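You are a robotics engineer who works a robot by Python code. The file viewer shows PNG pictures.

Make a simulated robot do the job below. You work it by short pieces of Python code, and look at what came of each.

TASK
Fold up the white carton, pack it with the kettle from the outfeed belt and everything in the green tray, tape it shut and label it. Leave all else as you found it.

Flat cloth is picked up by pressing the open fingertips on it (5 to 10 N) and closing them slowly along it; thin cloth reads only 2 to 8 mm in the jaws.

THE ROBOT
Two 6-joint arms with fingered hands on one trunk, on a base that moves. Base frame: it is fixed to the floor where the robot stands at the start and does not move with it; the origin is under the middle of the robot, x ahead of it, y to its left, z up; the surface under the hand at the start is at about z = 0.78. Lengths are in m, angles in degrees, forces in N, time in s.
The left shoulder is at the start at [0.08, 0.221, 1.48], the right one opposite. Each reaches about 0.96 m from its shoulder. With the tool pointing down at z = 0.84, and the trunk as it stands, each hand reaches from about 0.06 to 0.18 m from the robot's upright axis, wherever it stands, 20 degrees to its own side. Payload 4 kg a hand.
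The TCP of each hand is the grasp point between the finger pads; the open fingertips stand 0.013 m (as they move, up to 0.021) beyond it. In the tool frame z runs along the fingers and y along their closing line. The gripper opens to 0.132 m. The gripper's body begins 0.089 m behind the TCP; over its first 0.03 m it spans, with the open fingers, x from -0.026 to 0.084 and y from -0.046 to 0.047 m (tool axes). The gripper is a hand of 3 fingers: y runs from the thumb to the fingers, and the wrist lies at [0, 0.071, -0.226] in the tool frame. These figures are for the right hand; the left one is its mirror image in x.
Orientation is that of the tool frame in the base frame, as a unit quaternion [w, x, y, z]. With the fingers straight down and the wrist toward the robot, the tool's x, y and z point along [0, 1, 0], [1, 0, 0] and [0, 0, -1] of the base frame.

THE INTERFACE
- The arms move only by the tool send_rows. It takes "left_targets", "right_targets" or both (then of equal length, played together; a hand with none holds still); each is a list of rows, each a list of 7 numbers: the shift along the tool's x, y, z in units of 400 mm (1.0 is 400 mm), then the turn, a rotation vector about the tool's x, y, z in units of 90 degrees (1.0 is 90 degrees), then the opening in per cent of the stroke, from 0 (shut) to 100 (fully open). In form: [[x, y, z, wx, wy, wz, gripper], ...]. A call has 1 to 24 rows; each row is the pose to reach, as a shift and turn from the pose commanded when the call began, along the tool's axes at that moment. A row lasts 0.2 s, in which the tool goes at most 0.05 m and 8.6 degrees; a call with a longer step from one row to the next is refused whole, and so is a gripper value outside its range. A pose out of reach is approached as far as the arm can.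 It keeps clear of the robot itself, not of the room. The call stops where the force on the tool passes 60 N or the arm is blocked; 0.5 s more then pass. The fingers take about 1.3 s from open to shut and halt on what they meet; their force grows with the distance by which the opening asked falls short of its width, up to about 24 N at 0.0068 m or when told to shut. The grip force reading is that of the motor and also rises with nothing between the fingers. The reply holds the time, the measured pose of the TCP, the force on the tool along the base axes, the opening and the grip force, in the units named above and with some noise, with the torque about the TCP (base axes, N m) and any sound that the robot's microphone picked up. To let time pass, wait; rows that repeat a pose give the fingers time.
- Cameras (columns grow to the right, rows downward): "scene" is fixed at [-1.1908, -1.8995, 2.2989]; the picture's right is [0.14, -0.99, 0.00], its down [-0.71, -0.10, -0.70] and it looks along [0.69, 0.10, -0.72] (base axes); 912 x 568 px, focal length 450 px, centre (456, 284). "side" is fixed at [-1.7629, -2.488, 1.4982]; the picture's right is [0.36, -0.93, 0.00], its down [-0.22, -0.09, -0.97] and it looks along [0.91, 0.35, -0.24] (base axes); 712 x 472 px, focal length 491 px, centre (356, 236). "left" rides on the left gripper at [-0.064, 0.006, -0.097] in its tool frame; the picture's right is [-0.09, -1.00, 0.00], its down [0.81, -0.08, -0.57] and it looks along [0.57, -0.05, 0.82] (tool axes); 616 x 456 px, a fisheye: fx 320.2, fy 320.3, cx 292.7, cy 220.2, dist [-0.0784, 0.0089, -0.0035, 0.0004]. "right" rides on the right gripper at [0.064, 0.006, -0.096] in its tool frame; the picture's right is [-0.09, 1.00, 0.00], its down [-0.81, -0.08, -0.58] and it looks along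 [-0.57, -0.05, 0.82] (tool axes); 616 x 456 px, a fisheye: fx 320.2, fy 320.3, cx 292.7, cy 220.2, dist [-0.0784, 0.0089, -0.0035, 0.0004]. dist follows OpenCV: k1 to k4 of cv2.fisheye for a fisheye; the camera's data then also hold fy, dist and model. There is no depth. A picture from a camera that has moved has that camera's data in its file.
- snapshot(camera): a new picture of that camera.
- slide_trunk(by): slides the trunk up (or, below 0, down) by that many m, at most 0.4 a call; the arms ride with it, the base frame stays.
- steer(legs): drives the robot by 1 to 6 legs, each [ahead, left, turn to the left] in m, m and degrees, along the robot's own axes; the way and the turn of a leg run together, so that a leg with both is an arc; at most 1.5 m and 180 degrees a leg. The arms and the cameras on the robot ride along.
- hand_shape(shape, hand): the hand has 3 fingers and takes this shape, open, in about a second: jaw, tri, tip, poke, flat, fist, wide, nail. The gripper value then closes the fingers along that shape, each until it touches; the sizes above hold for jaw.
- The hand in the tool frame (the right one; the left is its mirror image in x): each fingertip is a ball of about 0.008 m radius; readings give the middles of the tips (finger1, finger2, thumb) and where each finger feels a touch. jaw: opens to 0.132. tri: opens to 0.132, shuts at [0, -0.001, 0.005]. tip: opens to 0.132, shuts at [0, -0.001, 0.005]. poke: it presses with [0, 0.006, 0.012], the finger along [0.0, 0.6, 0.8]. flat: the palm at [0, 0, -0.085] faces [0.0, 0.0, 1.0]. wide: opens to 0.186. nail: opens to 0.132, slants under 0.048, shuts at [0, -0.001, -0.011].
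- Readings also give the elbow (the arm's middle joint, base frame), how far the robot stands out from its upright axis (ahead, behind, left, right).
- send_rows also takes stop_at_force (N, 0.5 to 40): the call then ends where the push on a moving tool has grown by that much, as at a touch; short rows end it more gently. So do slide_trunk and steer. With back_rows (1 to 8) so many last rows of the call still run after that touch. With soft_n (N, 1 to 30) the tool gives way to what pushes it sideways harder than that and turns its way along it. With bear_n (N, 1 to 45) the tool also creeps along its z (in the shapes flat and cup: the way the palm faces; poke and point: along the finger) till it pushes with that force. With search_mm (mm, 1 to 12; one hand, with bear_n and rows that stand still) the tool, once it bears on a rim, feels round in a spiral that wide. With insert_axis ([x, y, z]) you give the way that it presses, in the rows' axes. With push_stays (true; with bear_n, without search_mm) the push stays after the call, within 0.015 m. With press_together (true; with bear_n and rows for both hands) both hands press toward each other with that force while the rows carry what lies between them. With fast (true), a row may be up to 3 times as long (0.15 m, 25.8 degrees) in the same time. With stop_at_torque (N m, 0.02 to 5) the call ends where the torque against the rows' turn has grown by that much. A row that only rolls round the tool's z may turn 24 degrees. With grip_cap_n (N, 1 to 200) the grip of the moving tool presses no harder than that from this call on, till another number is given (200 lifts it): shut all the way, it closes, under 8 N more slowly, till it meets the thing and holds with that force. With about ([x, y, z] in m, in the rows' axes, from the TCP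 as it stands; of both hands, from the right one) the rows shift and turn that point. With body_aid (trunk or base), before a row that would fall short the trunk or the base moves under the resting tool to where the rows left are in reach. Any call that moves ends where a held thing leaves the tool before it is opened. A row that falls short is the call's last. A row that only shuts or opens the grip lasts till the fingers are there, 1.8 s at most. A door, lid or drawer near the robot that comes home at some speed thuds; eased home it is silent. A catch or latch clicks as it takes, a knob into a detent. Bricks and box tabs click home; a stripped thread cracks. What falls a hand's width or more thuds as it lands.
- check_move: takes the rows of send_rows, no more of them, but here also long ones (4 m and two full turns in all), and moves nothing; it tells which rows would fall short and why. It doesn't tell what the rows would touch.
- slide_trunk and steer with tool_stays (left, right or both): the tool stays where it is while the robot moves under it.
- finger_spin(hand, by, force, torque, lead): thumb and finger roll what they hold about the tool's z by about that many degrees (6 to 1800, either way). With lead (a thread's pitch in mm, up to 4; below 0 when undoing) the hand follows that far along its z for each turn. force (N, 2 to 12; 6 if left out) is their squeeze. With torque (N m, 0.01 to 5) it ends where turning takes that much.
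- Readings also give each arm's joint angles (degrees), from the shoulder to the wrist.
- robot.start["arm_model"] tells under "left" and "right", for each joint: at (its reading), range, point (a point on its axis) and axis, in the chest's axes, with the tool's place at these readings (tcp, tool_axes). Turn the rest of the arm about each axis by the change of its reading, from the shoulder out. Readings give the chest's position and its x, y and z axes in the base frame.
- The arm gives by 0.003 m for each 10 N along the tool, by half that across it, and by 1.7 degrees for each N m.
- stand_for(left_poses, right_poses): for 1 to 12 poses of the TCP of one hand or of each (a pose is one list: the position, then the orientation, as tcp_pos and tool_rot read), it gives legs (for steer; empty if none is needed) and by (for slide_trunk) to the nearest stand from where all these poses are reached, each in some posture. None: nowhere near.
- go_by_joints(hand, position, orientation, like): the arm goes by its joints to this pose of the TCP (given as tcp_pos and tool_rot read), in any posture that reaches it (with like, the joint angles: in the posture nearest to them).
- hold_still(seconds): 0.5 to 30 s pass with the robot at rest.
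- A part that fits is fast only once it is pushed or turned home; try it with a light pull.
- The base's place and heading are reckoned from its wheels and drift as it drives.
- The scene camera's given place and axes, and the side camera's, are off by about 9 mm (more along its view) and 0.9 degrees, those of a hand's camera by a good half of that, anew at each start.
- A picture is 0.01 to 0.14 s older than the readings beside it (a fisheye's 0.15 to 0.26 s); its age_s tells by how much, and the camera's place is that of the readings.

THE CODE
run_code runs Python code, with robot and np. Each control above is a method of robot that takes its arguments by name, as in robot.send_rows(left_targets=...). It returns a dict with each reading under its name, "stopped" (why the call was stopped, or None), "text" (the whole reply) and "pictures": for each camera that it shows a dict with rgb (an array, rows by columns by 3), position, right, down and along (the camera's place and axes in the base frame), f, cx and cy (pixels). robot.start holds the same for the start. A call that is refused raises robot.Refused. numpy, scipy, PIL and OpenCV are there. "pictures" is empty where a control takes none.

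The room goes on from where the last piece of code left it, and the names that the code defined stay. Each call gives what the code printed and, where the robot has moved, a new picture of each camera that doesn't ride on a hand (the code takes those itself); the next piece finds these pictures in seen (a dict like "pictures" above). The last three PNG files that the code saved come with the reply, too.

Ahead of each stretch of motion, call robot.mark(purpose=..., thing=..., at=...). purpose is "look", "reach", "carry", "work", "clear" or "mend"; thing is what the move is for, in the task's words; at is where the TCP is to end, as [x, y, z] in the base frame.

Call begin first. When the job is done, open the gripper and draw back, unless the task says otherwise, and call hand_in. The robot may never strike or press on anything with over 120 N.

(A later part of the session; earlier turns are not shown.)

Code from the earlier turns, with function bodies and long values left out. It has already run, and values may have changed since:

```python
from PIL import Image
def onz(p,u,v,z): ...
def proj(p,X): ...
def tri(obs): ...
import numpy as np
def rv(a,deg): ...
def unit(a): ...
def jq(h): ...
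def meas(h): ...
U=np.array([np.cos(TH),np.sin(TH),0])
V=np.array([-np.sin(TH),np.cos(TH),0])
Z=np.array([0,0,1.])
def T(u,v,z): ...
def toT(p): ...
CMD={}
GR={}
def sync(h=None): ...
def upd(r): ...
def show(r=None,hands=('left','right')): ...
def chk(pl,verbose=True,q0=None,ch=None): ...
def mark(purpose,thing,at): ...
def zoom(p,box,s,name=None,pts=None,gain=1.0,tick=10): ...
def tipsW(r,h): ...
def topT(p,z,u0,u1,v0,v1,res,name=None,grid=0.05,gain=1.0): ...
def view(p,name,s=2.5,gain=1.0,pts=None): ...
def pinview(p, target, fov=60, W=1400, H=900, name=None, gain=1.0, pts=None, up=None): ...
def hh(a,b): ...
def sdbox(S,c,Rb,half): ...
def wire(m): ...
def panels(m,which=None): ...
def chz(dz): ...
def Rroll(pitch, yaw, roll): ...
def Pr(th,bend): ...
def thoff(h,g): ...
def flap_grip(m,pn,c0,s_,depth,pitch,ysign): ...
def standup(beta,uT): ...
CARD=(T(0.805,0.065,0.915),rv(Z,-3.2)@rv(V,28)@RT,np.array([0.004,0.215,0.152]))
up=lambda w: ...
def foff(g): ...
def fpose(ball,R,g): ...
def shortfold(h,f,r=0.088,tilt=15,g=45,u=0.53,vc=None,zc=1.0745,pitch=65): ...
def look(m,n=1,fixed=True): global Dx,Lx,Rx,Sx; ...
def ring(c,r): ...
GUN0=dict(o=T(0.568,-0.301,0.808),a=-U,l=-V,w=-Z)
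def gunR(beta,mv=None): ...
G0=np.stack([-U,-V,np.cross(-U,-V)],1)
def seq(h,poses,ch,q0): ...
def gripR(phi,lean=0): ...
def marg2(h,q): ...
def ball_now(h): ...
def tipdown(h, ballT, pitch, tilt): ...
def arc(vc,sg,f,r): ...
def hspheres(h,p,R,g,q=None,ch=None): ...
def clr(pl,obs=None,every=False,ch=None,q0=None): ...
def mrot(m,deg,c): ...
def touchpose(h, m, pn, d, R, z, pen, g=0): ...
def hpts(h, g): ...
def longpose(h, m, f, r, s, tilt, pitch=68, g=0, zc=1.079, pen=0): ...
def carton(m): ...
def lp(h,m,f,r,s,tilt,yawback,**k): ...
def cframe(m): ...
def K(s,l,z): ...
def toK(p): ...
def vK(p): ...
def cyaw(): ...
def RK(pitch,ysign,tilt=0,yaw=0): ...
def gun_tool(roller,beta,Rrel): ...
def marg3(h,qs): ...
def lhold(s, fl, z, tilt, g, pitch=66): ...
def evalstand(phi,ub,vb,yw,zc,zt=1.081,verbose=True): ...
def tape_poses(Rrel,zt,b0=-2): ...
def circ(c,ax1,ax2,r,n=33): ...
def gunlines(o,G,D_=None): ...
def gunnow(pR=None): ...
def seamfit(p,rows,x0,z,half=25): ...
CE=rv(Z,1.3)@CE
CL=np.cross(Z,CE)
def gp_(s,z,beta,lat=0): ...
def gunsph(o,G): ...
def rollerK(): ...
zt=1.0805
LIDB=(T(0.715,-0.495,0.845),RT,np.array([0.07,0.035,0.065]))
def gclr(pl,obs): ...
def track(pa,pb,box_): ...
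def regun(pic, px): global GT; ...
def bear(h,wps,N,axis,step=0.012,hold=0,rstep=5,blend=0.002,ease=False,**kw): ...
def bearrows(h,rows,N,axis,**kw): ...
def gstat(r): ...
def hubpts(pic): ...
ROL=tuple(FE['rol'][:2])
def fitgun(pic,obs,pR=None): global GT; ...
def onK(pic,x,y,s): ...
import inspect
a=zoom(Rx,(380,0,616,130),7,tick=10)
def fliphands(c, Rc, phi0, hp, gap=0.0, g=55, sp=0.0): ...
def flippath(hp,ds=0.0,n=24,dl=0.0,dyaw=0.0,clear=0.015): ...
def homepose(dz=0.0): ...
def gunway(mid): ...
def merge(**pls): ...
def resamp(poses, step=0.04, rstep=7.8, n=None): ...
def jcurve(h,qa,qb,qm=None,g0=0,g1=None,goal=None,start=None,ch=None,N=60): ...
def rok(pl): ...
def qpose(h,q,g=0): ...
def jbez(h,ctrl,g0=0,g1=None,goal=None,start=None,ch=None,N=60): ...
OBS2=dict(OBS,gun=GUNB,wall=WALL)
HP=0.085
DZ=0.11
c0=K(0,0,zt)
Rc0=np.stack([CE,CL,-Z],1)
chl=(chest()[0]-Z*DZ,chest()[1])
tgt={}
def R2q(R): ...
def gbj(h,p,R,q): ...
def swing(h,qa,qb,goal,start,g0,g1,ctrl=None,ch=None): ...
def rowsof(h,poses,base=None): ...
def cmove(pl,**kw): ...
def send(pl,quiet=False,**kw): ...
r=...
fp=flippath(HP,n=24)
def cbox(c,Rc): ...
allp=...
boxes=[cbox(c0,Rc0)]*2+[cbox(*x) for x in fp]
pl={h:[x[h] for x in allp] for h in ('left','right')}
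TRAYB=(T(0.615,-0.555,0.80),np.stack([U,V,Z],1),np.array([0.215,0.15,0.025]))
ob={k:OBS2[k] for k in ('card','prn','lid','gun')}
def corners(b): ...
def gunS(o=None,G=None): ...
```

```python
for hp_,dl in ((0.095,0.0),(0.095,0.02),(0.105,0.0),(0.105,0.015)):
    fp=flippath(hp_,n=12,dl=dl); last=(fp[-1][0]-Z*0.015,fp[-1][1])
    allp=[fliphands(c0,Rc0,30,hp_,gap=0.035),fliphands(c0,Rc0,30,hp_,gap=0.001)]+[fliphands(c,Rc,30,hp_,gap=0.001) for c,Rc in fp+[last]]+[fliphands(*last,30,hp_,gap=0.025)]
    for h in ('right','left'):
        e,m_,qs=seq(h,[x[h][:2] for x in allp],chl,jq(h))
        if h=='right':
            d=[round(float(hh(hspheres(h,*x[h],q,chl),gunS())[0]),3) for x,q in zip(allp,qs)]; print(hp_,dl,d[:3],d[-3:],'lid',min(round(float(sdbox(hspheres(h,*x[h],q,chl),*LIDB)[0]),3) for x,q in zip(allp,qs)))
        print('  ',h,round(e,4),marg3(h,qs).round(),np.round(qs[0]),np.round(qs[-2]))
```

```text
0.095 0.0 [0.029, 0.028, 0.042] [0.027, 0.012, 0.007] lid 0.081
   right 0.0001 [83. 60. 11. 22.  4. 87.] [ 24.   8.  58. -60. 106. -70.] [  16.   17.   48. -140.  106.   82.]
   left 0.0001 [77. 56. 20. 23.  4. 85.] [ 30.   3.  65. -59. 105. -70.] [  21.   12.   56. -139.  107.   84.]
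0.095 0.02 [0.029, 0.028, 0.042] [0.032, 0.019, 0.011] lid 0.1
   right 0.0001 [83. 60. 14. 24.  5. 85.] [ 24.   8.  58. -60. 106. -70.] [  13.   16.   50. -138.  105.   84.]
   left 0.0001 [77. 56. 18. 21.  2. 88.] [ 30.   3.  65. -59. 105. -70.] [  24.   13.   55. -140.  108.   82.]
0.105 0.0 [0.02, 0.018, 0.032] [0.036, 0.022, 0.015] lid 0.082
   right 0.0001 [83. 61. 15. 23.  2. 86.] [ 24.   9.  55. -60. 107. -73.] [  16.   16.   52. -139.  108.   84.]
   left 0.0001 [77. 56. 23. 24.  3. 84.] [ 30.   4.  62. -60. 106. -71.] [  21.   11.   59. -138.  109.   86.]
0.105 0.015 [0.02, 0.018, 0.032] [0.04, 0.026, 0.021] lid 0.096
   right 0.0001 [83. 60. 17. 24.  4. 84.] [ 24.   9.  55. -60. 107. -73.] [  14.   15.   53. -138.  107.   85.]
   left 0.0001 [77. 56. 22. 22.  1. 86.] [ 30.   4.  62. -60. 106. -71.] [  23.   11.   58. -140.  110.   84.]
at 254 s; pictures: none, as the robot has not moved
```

```python
HP=0.10; DZ=0.10
pre=fliphands(c0,Rc0,30,HP,gap=0.008)
mark('reach','white carton: both long walls, to turn it upright',pre['right'][0])
r=robot.slide_trunk(by=-DZ); upd(r); sync('left'); sync('right'); show(r)
pl={h:resamp([(*CMD[h],55),pre[h]],0.015) for h in pre}
n=max(len(v) for v in pl.values()); pl={h:resamp([(*CMD[h],55),pre[h]],n=n) for h in pre}
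r=send(pl)
fp=flippath(HP,n=23,dl=0.01); last=(fp[-1][0]-Z*0.015,fp[-1][1])
fl=[fliphands(c,Rc,30,HP,gap=0.001) for c,Rc in fp[1:]+[last]]
print(cmove({h:[x[h] for x in fl] for h in pre}))
look(None,2)
```

```text
t 255.5 stopped: None
  left T [0.43  0.188 1.006] F(T) [-1.2  0.1 -1. ] tq [-0.01  0.03 -0.01] w 0.0726 gf 0.0 q [ 30.   2.  69. -59. 104. -67.] err [0. 0. 0.] 0.0
  right T [ 0.511 -0.133  1.004] F(T) [-0.1 -0.4 -0.5] tq [-0.02 -0.05  0.01] w 0.0725 gf 0.1 q [ 24.   7.  62. -59. 105. -69.] err [0. 0. 0.] 0.0
t 256.6 stopped: None
  left T [0.437 0.158 0.98 ] F(T) [ 0.4 -0.9 -1.1] tq [-0.01 -0.    0.03] w 0.0726 gf 0.0 q [ 26.   2.  63. -59. 104. -74.] err [-1.3 -1.9 -0.5] 0.3
  right T [ 0.501 -0.108  0.981] F(T) [ 0.5  0.2 -0.9] tq [ 0.01  0.02 -0.02] w 0.0725 gf 0.1 q [ 20.   7.  57. -59. 105. -74.] err [-1.4 -0.5  0.1] 0.2
   | left joints allow a turn about the tool's z of: [10.0, -160.0]
   | right joints allow a turn about the tool's z of: [160.0, -10.0]
every row is in reach
at 257 s; pictures: scene, side, hands.png, a.png
```

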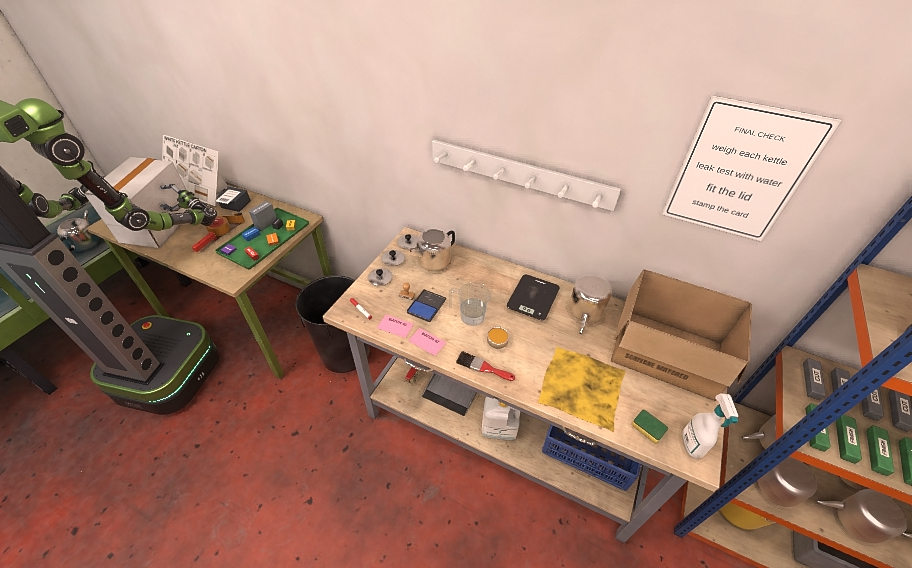

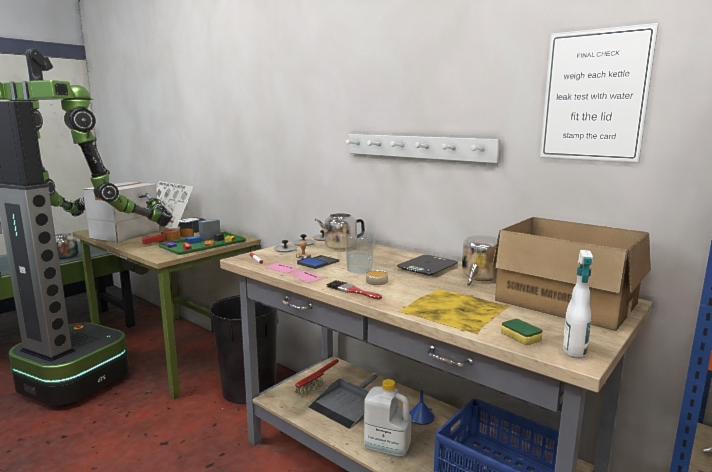

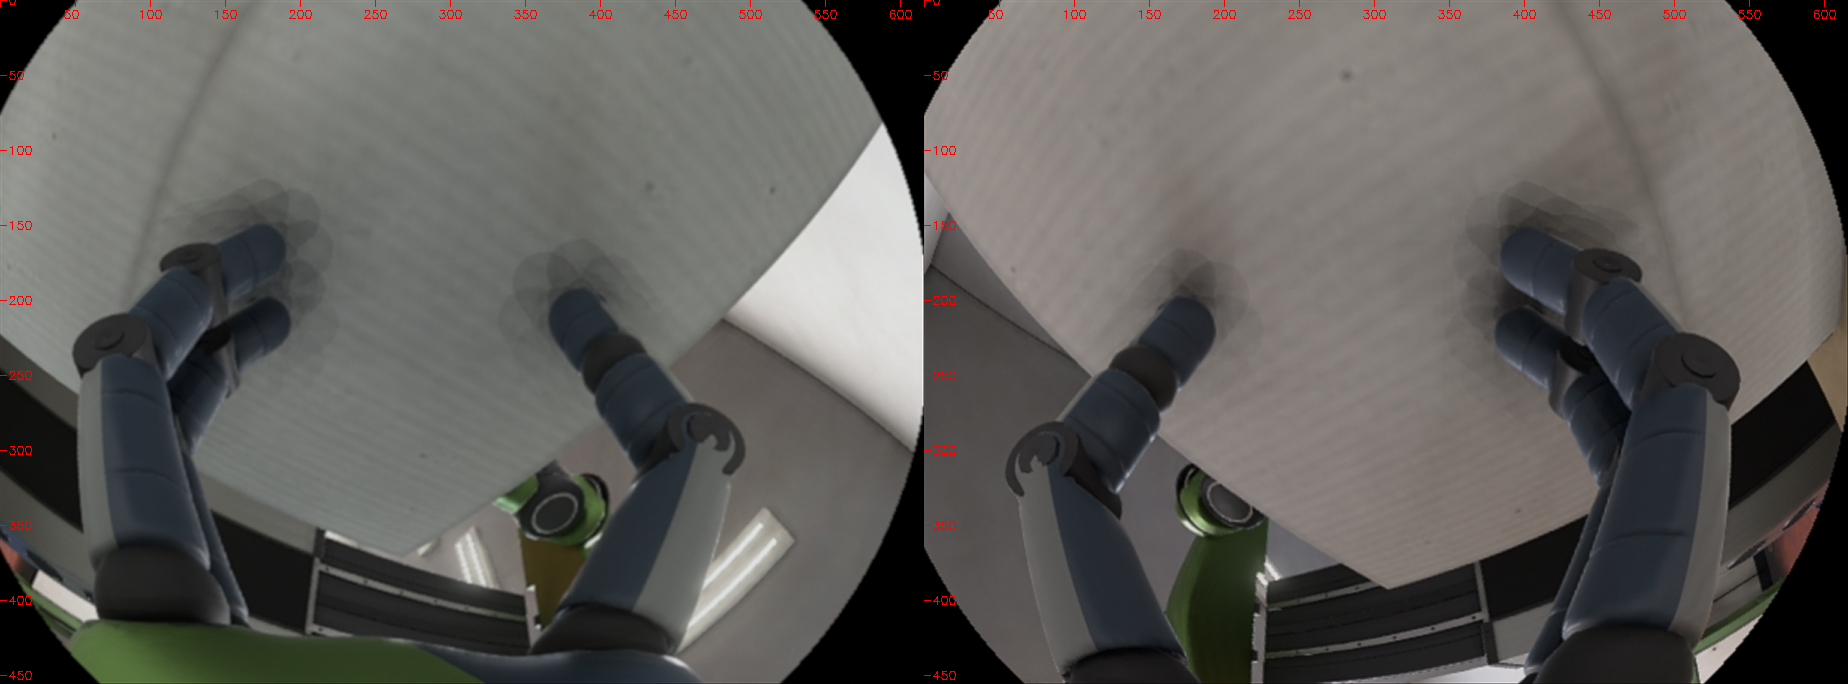

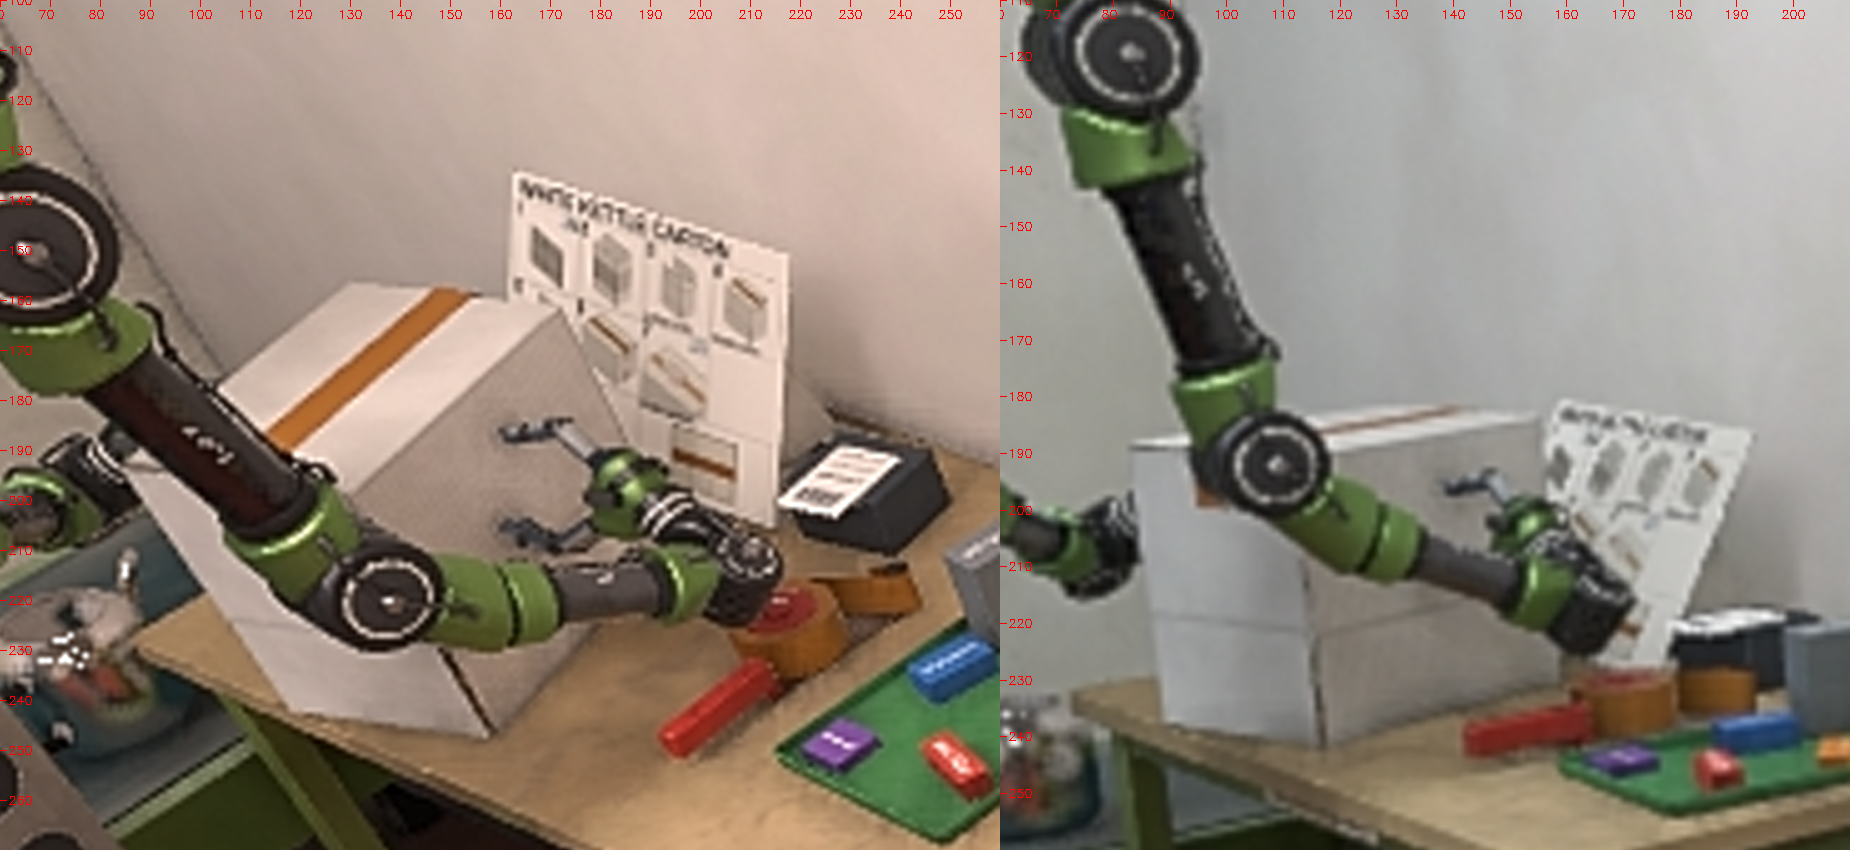

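```python
def aboutmid():
    pr,Rr=CMD['right']; return [float(x) for x in Rr.T@((CMD['left'][0]-pr)/2)]
mark('carry','white carton: turn it upright',K(0,-0.118,0.88))
r=send({h:[(*CMD[h],55)]*7 for h in ('left','right')},bear_n=10,press_together=True,about=aboutmid())
print(r['text'])
for h in ('left','right'): print(h,toK(meas(h)[0]),[toK(t).round(4) for t in tipsW(r,h)])
```

```text
t 258.6 stopped: None
  left T [0.439 0.154 0.98 ] F(T) [-0.3 10.4  0. ] tq [ 0.07 -0.02  0.11] w 0.0722 gf 0.0 q [ 25.   2.  64. -58. 103. -74.] err [0. 0. 0.] 0.0
  right T [ 0.498 -0.103  0.981] F(T) [ 1.3 -9.6  0.3] tq [-0.25 -0.02  0.27] w 0.0722 gf 0.0 q [ 20.   6.  58. -59. 104. -74.] err [0. 0. 0.] 0.0
   | left_mean force: [0.67, 7.6, -0.4]
   | left_touch: [[-0.0128, 0.0441, 0.014], -, [-0.0019, -0.0509, 0.0128]]
   | right_mean force: [-0.91, -7.45, 0.93]
   | right_touch: [[0.0064, 0.0453, 0.0135], [-0.0142, 0.0448, 0.0141], [-0.005, -0.05, 0.014]]
   | left joints allow a turn about the tool's z of: [20.0, -170.0]
   | right joints allow a turn about the tool's z of: [160.0, -10.0]
t: 258.6
left_tcp_pos: [0.4634, 0.0351, 0.9799]
left_tool_rot: [-0.191, -0.176, 0.685, -0.68]
left_force: [2.4, 10.1, 0.0]
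left_mean force: [0.67, 7.6, -0.4]
left_torque: [0.06, -0.04, 0.11]
left_grip_width: 0.0722
left_grip_force: 0.0
left_shape: jaw
left_fingertips: [[-0.0116, 0.044, 0.0051], [0.0115, 0.0455, 0.0051], [-0.0006, -0.0467, 0.0036]]
left_touch: [[-0.0128, 0.0441, 0.014], -, [-0.0019, -0.0509, 0.0128]]
left_joint angles: [25.4, 1.5, 0.0, 63.8, -58.5, 102.8, -74.4]
left_elbow: [0.1539, 0.1583, 1.0971]
right_tcp_pos: [0.4548, -0.2283, 0.9806]
right_tool_rot: [-0.682, 0.683, -0.191, -0.176]
right_force: [-1.2, -9.6, 0.3]
right_mean force: [-0.91, -7.45, 0.93]
right_torque: [-0.25, 0.05, 0.27]
right_grip_width: 0.0722
right_grip_force: 0.0
right_shape: jaw
right_fingertips: [[0.0116, 0.0437, 0.0053], [-0.0119, 0.0448, 0.0052], [-0.0009, -0.0448, 0.0031]]
right_touch: [[0.0064, 0.0453, 0.0135], [-0.0142, 0.0448, 0.0141], [-0.005, -0.05, 0.014]]
right_joint angles: [19.9, 6.4, 0.0, 58.3, -59.4, 104.2, -74.4]
right_elbow: [0.1485, -0.3309, 1.1012]
left joints allow a turn about the tool's z of: [20.0, -170.0]
right joints allow a turn about the tool's z of: [160.0, -10.0]
trunk travel left (down, up): [-0.722, 0.118]
robot x, y, heading: [0.014, -0.0703, -4.9]
stands out: [0.54, 0.29, 0.43, 0.407]
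chest position: [0.0155, -0.0726, 1.4722]
chest axes: [[0.9967, -0.0814, -0.002], [0.0814, 0.9967, -0.0001], [0.002, 0.0, 1.0]]
left [-0.001  0.131  0.98 ] [array([-0.013,  0.126,  0.936]), array([-0.034,  0.126,  0.946]), array([0.023, 0.128, 1.02 ])]
right [-0.003 -0.132  0.981] [array([-0.015, -0.127,  0.937]), array([-0.036, -0.127,  0.948]), array([ 0.019, -0.129,  1.02 ])]
at 259 s; pictures: scene, side
```

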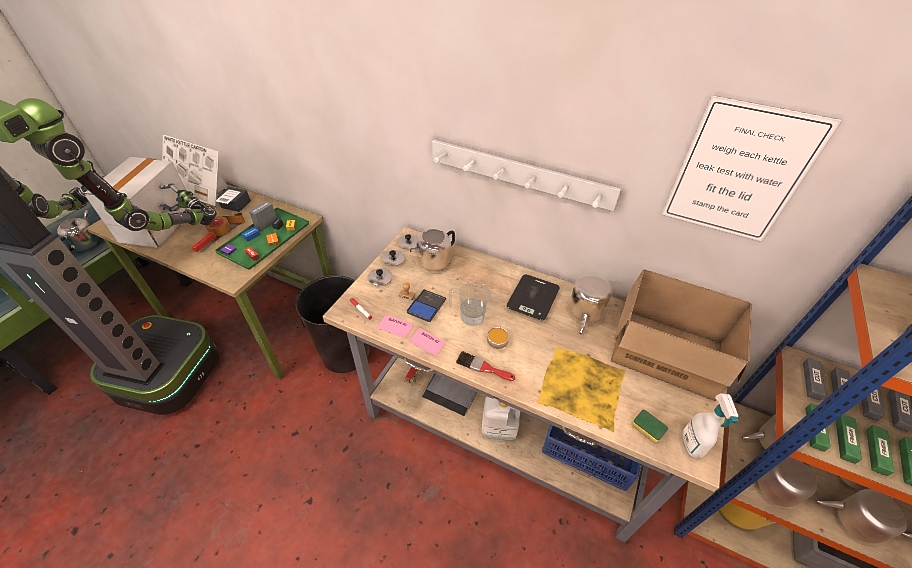

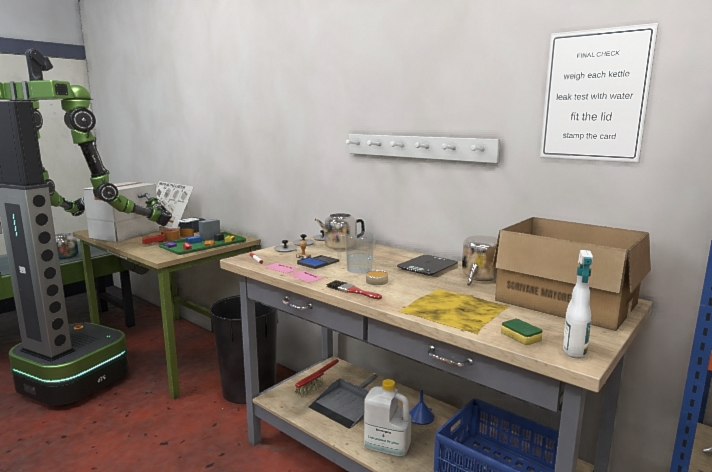

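```python
sync('left'); sync('right')
mid0=(CMD['left'][0]+CMD['right'][0])/2; print(toK(mid0))
hp_=zt-mid0[2]
def need(a):
    Rr=rv(CL,a); e,m=Rr@CE,Rr@(-Z)
    return 0.78-min((e*s_+m*(t-hp_))[2] for s_ in (-0.17,0.17) for t in (0,0.3005))
A=[0,2]+list(np.linspace(2,180,23)[1:])
zs=np.array([need(a)+0.02 for a in A]); zs[0]=mid0[2]+0.018; zs[1]=mid0[2]+0.042
k=int(zs.argmax())
zs[2:k]=np.maximum(zs[2:k],[mid0[2]+x for x in (0.064,0.078,0.086,0.09,0.092,0.092)][:k-2])
line=np.interp(range(len(A)),[k+3,17],[zs[k+3],zs[17]]); zs[k+3:18]=np.maximum(zs[k+3:18],line[k+3:18])
zs[-1]=mid0[2]-(zt-0.78)+2*hp_+0.028
print(np.round(A)); print(zs.round(3)); print((zs-[need(a) for a in A]).round(3))
pl={h:[(CMD[h][0]+Z*(z-mid0[2])+(CL*0.01+CE*0.002)*a/180,rv(CL,a)@CMD[h][1],55) for a,z in zip(A,zs)] for h in ('left','right')}
ok=cmove(pl); print(ok); chk(pl)
if 'every row' in ok:
    r=send(pl,bear_n=10,press_together=True,about=aboutmid())
    print(r.get('heard'))
    for h in ('left','right'): print(h,toK(meas(h)[0]))
    look(None,2)
```

```text
[-0.002 -0.     0.98 ]
[  0.   2.  10.  18.  26.  34.  42.  51.  59.  67.  75.  83.  91.  99. 107. 115. 123. 131. 140. 148. 156. 164. 172. 180.]
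[0.998 1.022 1.044 1.058 1.066 1.07  1.062 1.059 1.049 1.035 1.03  1.025 1.02  1.015 1.009 1.004 0.999 0.994 0.987 0.976 0.961 0.944 0.923 0.908]
[0.018 0.036 0.037 0.035 0.031 0.029 0.02  0.02  0.02  0.02  0.034 0.051 0.068 0.051 0.037 0.028 0.022 0.02  0.02  0.02  0.02  0.02  0.02  0.028]
every row is in reach
 chk left 24 rows err 0.0000  margin 4 jump 11 end [  23.   11.   61. -139.  111.   86.]
 chk right 24 rows err 0.0000  margin 6 jump 11 end [  15.   14.   56. -138.  109.   86.]
t 264.0 stopped: None
  left T [0.44  0.166 0.91 ] F(T) [-3.   9.7 -0.9] tq [-0.02 -0.03 -0.05] w 0.0726 gf 0.0 q [  23.   10.   63. -139.  112.   86.] err [0. 0. 0.] 0.0
  right T [ 0.501 -0.092  0.908] F(T) [  3.1 -10.   -1.9] tq [-0.03  0.02 -0.12] w 0.0725 gf 0.1 q [  15.   14.   58. -137.  109.   87.] err [0. 0. 0.] 0.0
   | left_touch: [[-0.0127, 0.0466, 0.0139], -, [-0.0026, -0.05, 0.0137]]
   | right_touch: [-, [-0.0129, 0.0462, 0.0136], [-0.0033, -0.0499, 0.0147]]
   | left joints allow a turn about the tool's z of: [180.0, 0.0]
   | right joints allow a turn about the tool's z of: [10.0, -170.0]
None
left [0.003 0.143 0.91 ]
right [ 0.002 -0.122  0.908]
at 264 s; pictures: scene, side, hands.png, a.png
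```

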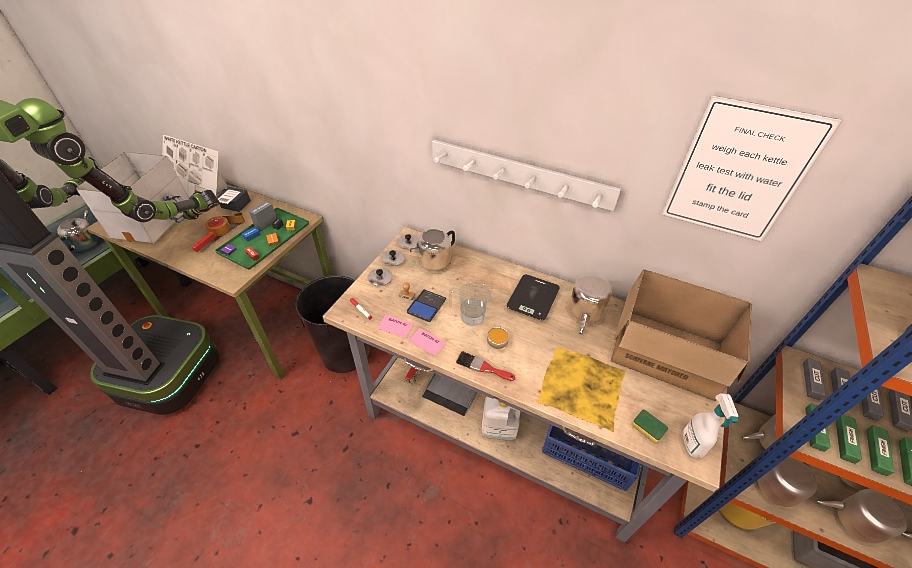

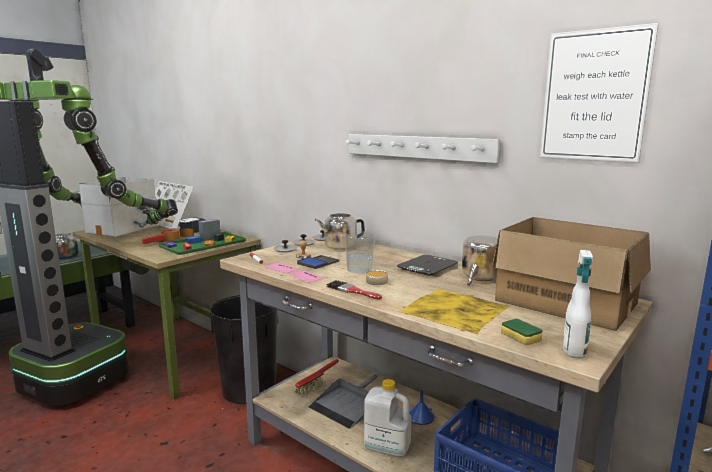

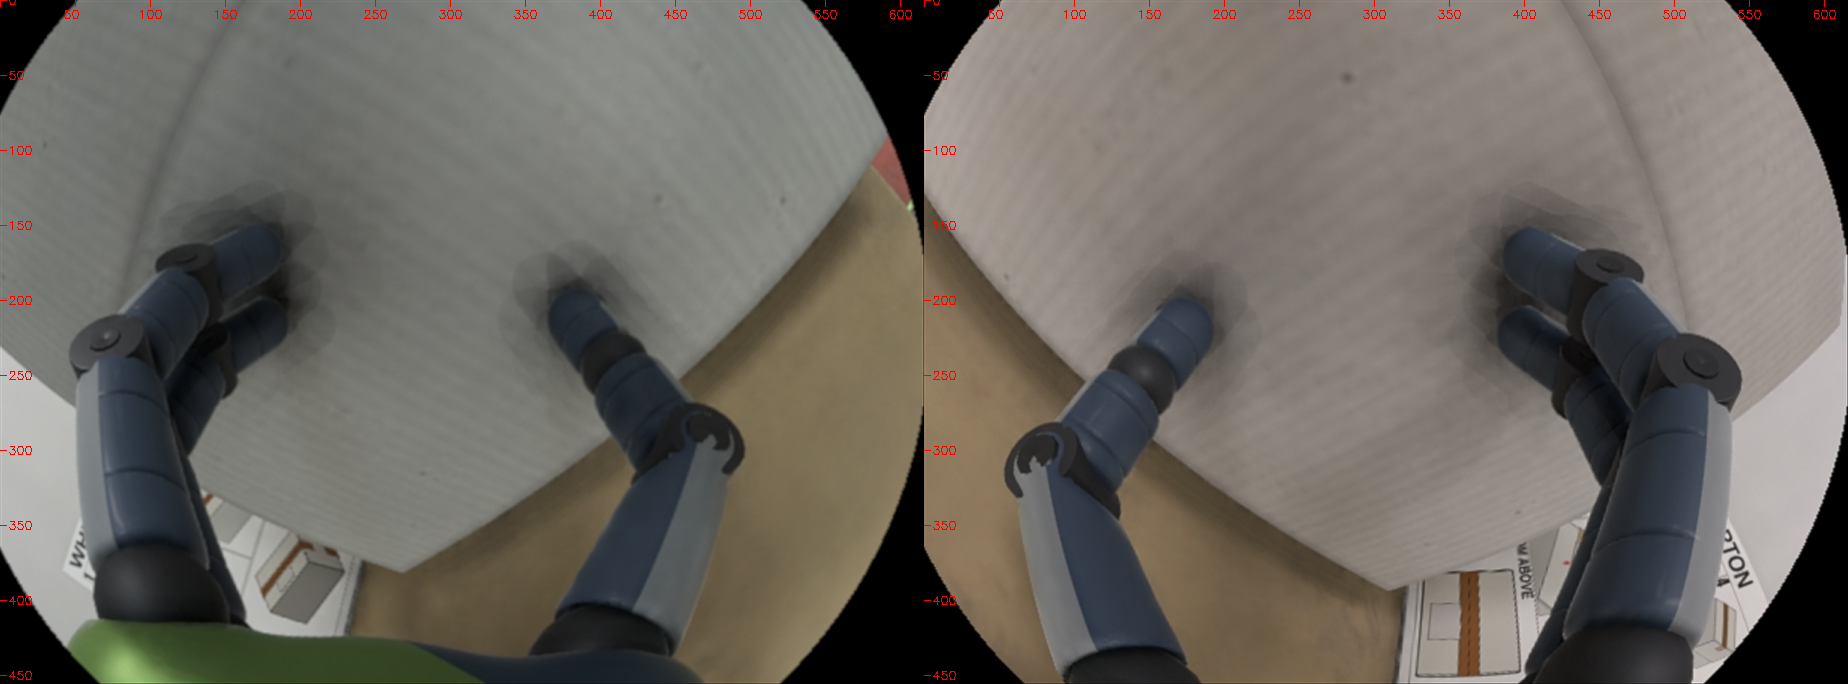

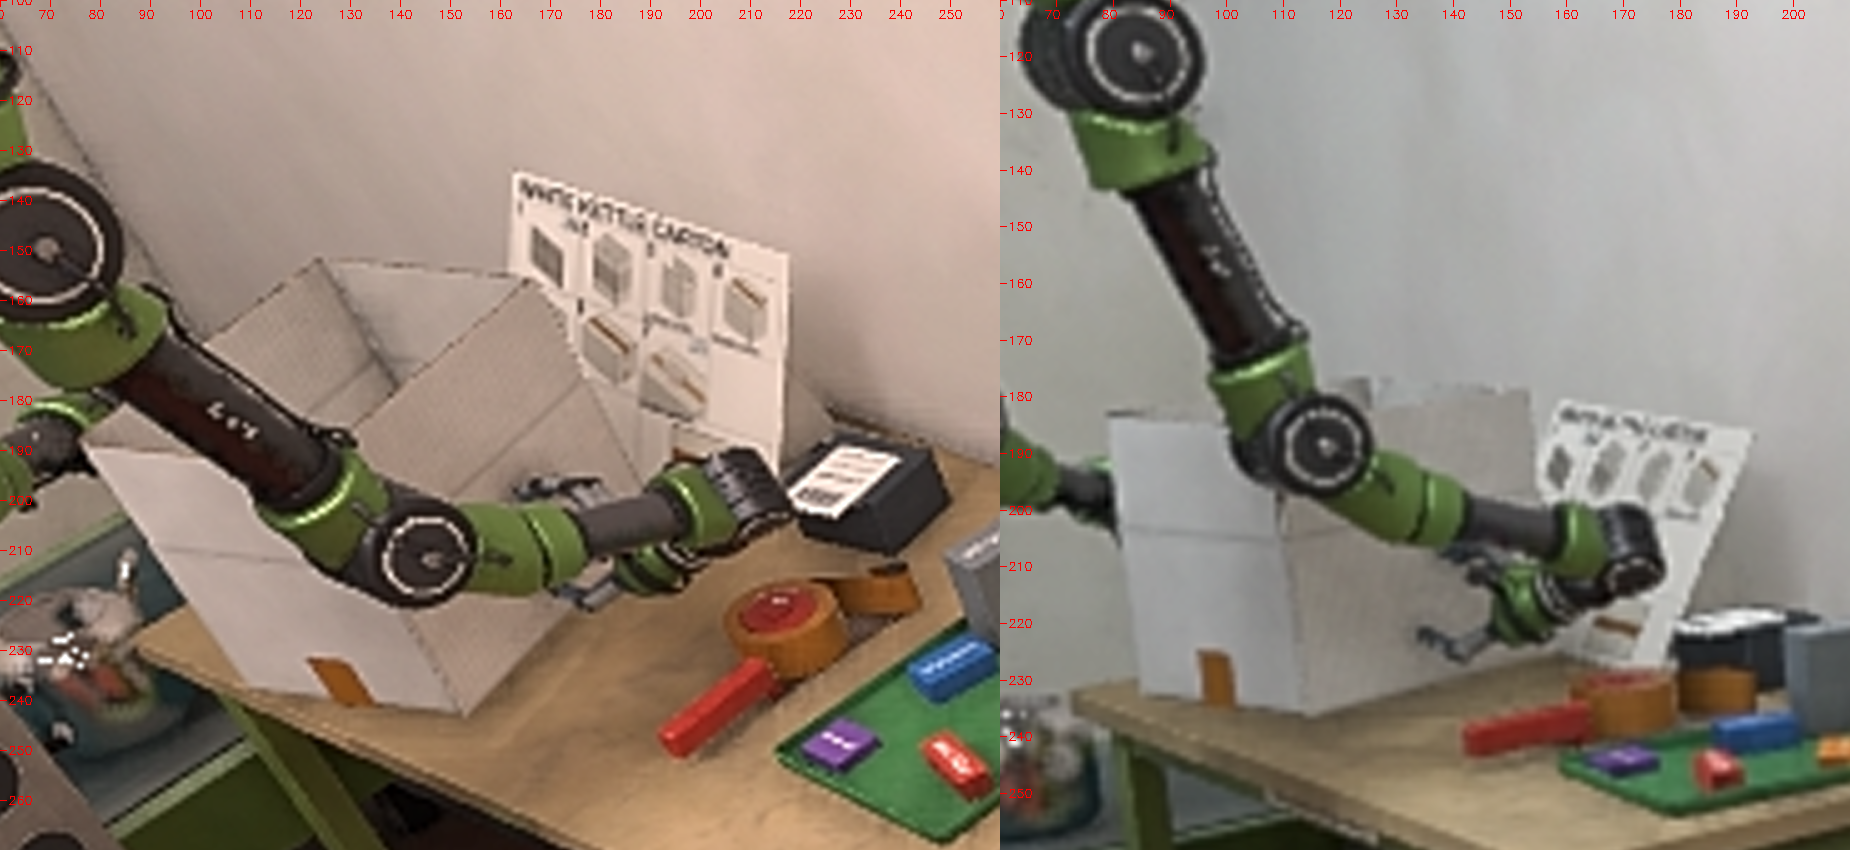

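```python
sync('left'); sync('right')
zm=(CMD['left'][0][2]+CMD['right'][0][2])/2; dz=zm-(0.78+hp_)
pl={h:[(CMD[h][0]-Z*d,CMD[h][1],55) for d in (dz-0.018,dz-0.009,dz-0.004,dz-0.001,dz+0.0005)] for h in ('left','right')}
r=send(pl,bear_n=8,press_together=True,about=aboutmid()); print(r.get('heard'))
for h in ('left','right'): print(h,toK(meas(h)[0]))
look(None,2,fixed=False)
```

```text
t 265.6 stopped: None
  left T [0.439 0.166 0.88 ] F(T) [-2.1  6.8 -1.4] tq [-0.02 -0.04 -0.04] w 0.0725 gf 0.1 q [  23.   13.   54. -140.  107.   82.] err [0. 0. 0.] 0.0
  right T [ 0.502 -0.092  0.878] F(T) [ 1.9 -6.1 -1.8] tq [ 0.08  0.09 -0.15] w 0.0695 gf 0.0 q [  15.   17.   47. -139.  104.   82.] err [0. 0. 0.] 0.0
   | left_touch: [[-0.0138, 0.0451, 0.0142], -, [-0.0035, -0.0512, 0.0153]]
   | right_touch: [-, [-0.014, 0.0439, 0.0146], [-0.004, -0.0479, 0.0138]]
   | left joints allow a turn about the tool's z of: [160.0, -20.0]
   | right joints allow a turn about the tool's z of: [20.0, -150.0]
None
left [0.003 0.143 0.88 ]
right [ 0.003 -0.123  0.878]
at 266 s; pictures: scene, side, hands.png
```

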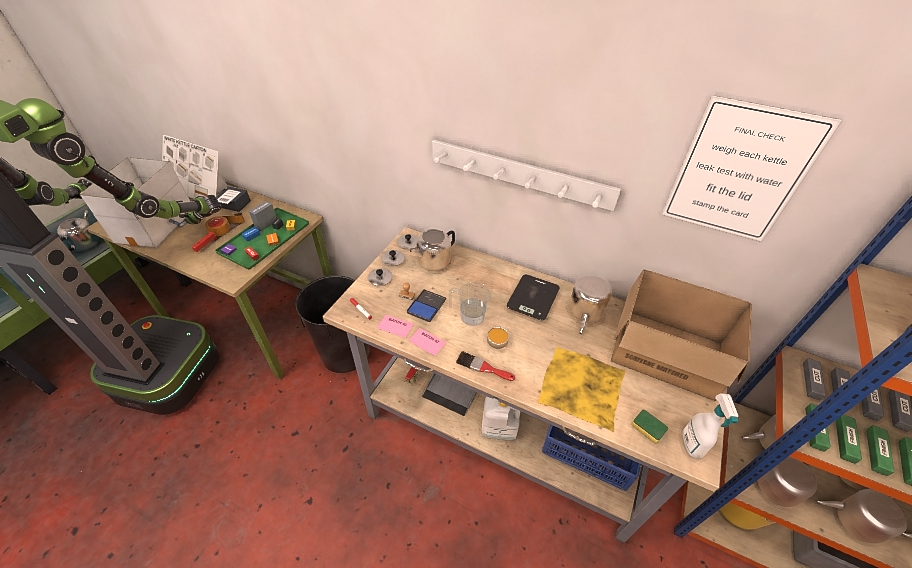

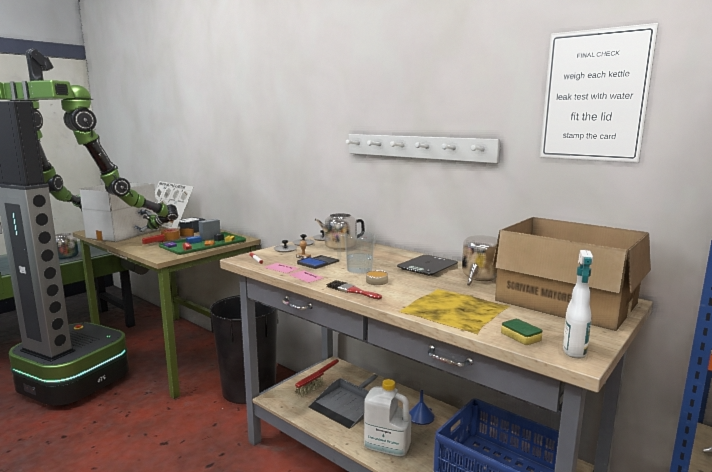

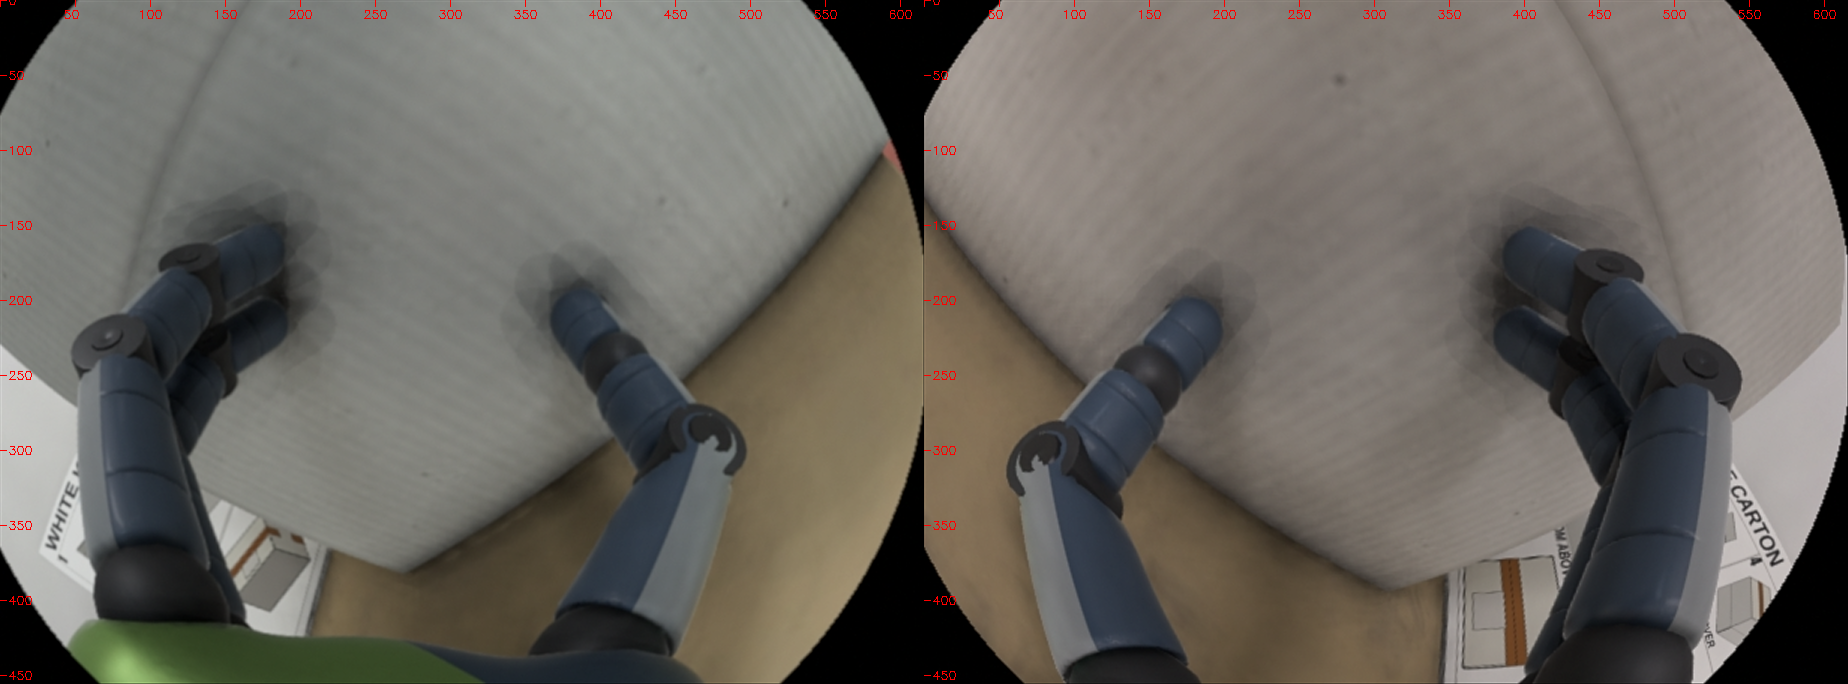

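```python
pics=[(k,v) for k,v in list(globals().items()) if isinstance(v,dict) and 'rgb' in v and 'position' in v]
seenp=set(); L_=[]
KC=T(0.328,0.54,0.66); TC=T(0.6,-0.55,0.8)
for k,v in pics:
    key=tuple(np.round(v['position'],3))
    if key in seenp: continue
    seenp.add(key)
    c=np.array(v['position']); al=np.array(v['along'])
    a1=np.degrees(np.arccos(unit(KC-c)@al)); a2=np.degrees(np.arccos(unit(TC-c)@al))
    if v['rgb'].shape[1]==616 and (a1<55 or a2<55): print(k,toT(c).round(2),'kettle',round(a1),round(np.linalg.norm(KC-c),2),proj(v,KC).round(),'tray',round(a2),round(np.linalg.norm(TC-c),2),proj(v,TC).round())
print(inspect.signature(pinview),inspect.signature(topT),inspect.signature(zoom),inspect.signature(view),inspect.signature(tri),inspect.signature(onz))
```

```text
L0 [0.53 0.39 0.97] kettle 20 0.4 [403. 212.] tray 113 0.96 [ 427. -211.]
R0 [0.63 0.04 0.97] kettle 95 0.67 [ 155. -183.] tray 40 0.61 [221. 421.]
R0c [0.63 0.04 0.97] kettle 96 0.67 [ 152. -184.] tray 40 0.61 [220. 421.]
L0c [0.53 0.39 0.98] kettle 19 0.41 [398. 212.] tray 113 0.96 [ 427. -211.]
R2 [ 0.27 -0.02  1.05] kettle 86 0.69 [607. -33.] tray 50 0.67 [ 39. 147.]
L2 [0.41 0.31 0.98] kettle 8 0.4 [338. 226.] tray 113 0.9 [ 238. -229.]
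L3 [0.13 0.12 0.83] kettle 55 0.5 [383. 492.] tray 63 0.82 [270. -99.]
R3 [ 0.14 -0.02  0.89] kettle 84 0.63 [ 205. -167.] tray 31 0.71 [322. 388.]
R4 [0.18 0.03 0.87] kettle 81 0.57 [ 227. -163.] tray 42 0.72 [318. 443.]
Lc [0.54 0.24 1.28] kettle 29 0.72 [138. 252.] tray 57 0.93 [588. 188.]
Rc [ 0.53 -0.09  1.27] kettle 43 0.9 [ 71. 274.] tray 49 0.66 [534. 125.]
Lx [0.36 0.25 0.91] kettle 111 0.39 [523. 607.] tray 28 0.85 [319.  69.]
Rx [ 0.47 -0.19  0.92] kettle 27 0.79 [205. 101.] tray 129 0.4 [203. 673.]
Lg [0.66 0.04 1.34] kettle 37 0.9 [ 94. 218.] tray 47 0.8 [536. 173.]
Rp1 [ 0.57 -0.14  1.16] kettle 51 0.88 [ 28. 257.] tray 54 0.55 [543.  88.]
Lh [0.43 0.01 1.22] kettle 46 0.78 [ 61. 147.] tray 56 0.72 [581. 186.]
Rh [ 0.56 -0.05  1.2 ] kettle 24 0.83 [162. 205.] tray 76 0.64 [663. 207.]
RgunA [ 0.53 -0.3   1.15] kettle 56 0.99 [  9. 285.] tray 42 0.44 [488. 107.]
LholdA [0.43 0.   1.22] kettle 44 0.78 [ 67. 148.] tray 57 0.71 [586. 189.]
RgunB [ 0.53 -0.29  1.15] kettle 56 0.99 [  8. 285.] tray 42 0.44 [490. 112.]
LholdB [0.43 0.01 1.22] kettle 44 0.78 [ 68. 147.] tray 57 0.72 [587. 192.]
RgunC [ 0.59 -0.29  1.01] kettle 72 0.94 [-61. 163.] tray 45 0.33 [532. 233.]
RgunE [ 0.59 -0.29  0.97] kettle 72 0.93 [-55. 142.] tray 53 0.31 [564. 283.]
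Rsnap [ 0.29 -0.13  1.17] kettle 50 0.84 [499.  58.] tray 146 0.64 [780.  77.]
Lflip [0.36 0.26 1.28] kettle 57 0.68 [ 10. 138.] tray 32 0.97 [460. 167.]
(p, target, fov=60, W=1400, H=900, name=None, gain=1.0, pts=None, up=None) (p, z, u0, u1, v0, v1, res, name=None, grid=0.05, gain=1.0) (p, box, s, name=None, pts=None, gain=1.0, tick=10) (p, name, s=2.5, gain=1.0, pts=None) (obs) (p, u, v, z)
at 266 s; pictures: none, as the robot has not moved
```

```python
ims=[]
for k in ('L0c','L2'):
    a=pinview(globals()[k],KC,fov=50,W=900,H=900,up=U)
    ims.append(a if isinstance(a,np.ndarray) else a[0])
Image.fromarray(np.hstack(ims)).save('a.png')
ims=[]
for k in ('Lc','Lh'):
    a=pinview(globals()[k],KC,fov=28,W=900,H=900)
    ims.append(a if isinstance(a,np.ndarray) else a[0])
Image.fromarray(np.hstack(ims)).save('b.png')
print(type(a))
```

```text
Traceback (most recent call last):
  File "code161", line 4, in <module>
    ims.append(a if isinstance(a,np.ndarray) else a[0])
                                                  ~^^^
KeyError: 0
at 266 s; pictures: none, as the robot has not moved
```

```python
print(a.keys())
PV={}
for k,f in (('L0c',50),('L2',50),('Lc',28),('Lh',28)):
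    PV[k]=pinview(globals()[k],KC,fov=f,W=900,H=900,up=U)
Image.fromarray(np.hstack([zoom(PV[k],(0,0,900,900),1,tick=50) for k in ('L0c','L2')])).save('a.png')
Image.fromarray(np.hstack([zoom(PV[k],(0,0,900,900),1,tick=50) for k in ('Lc','Lh')])).save('b.png')
```

```text
dict_keys(['rgb', 'position', 'right', 'down', 'along', 'f', 'cx', 'cy'])
at 266 s; pictures: a.png, b.png
```

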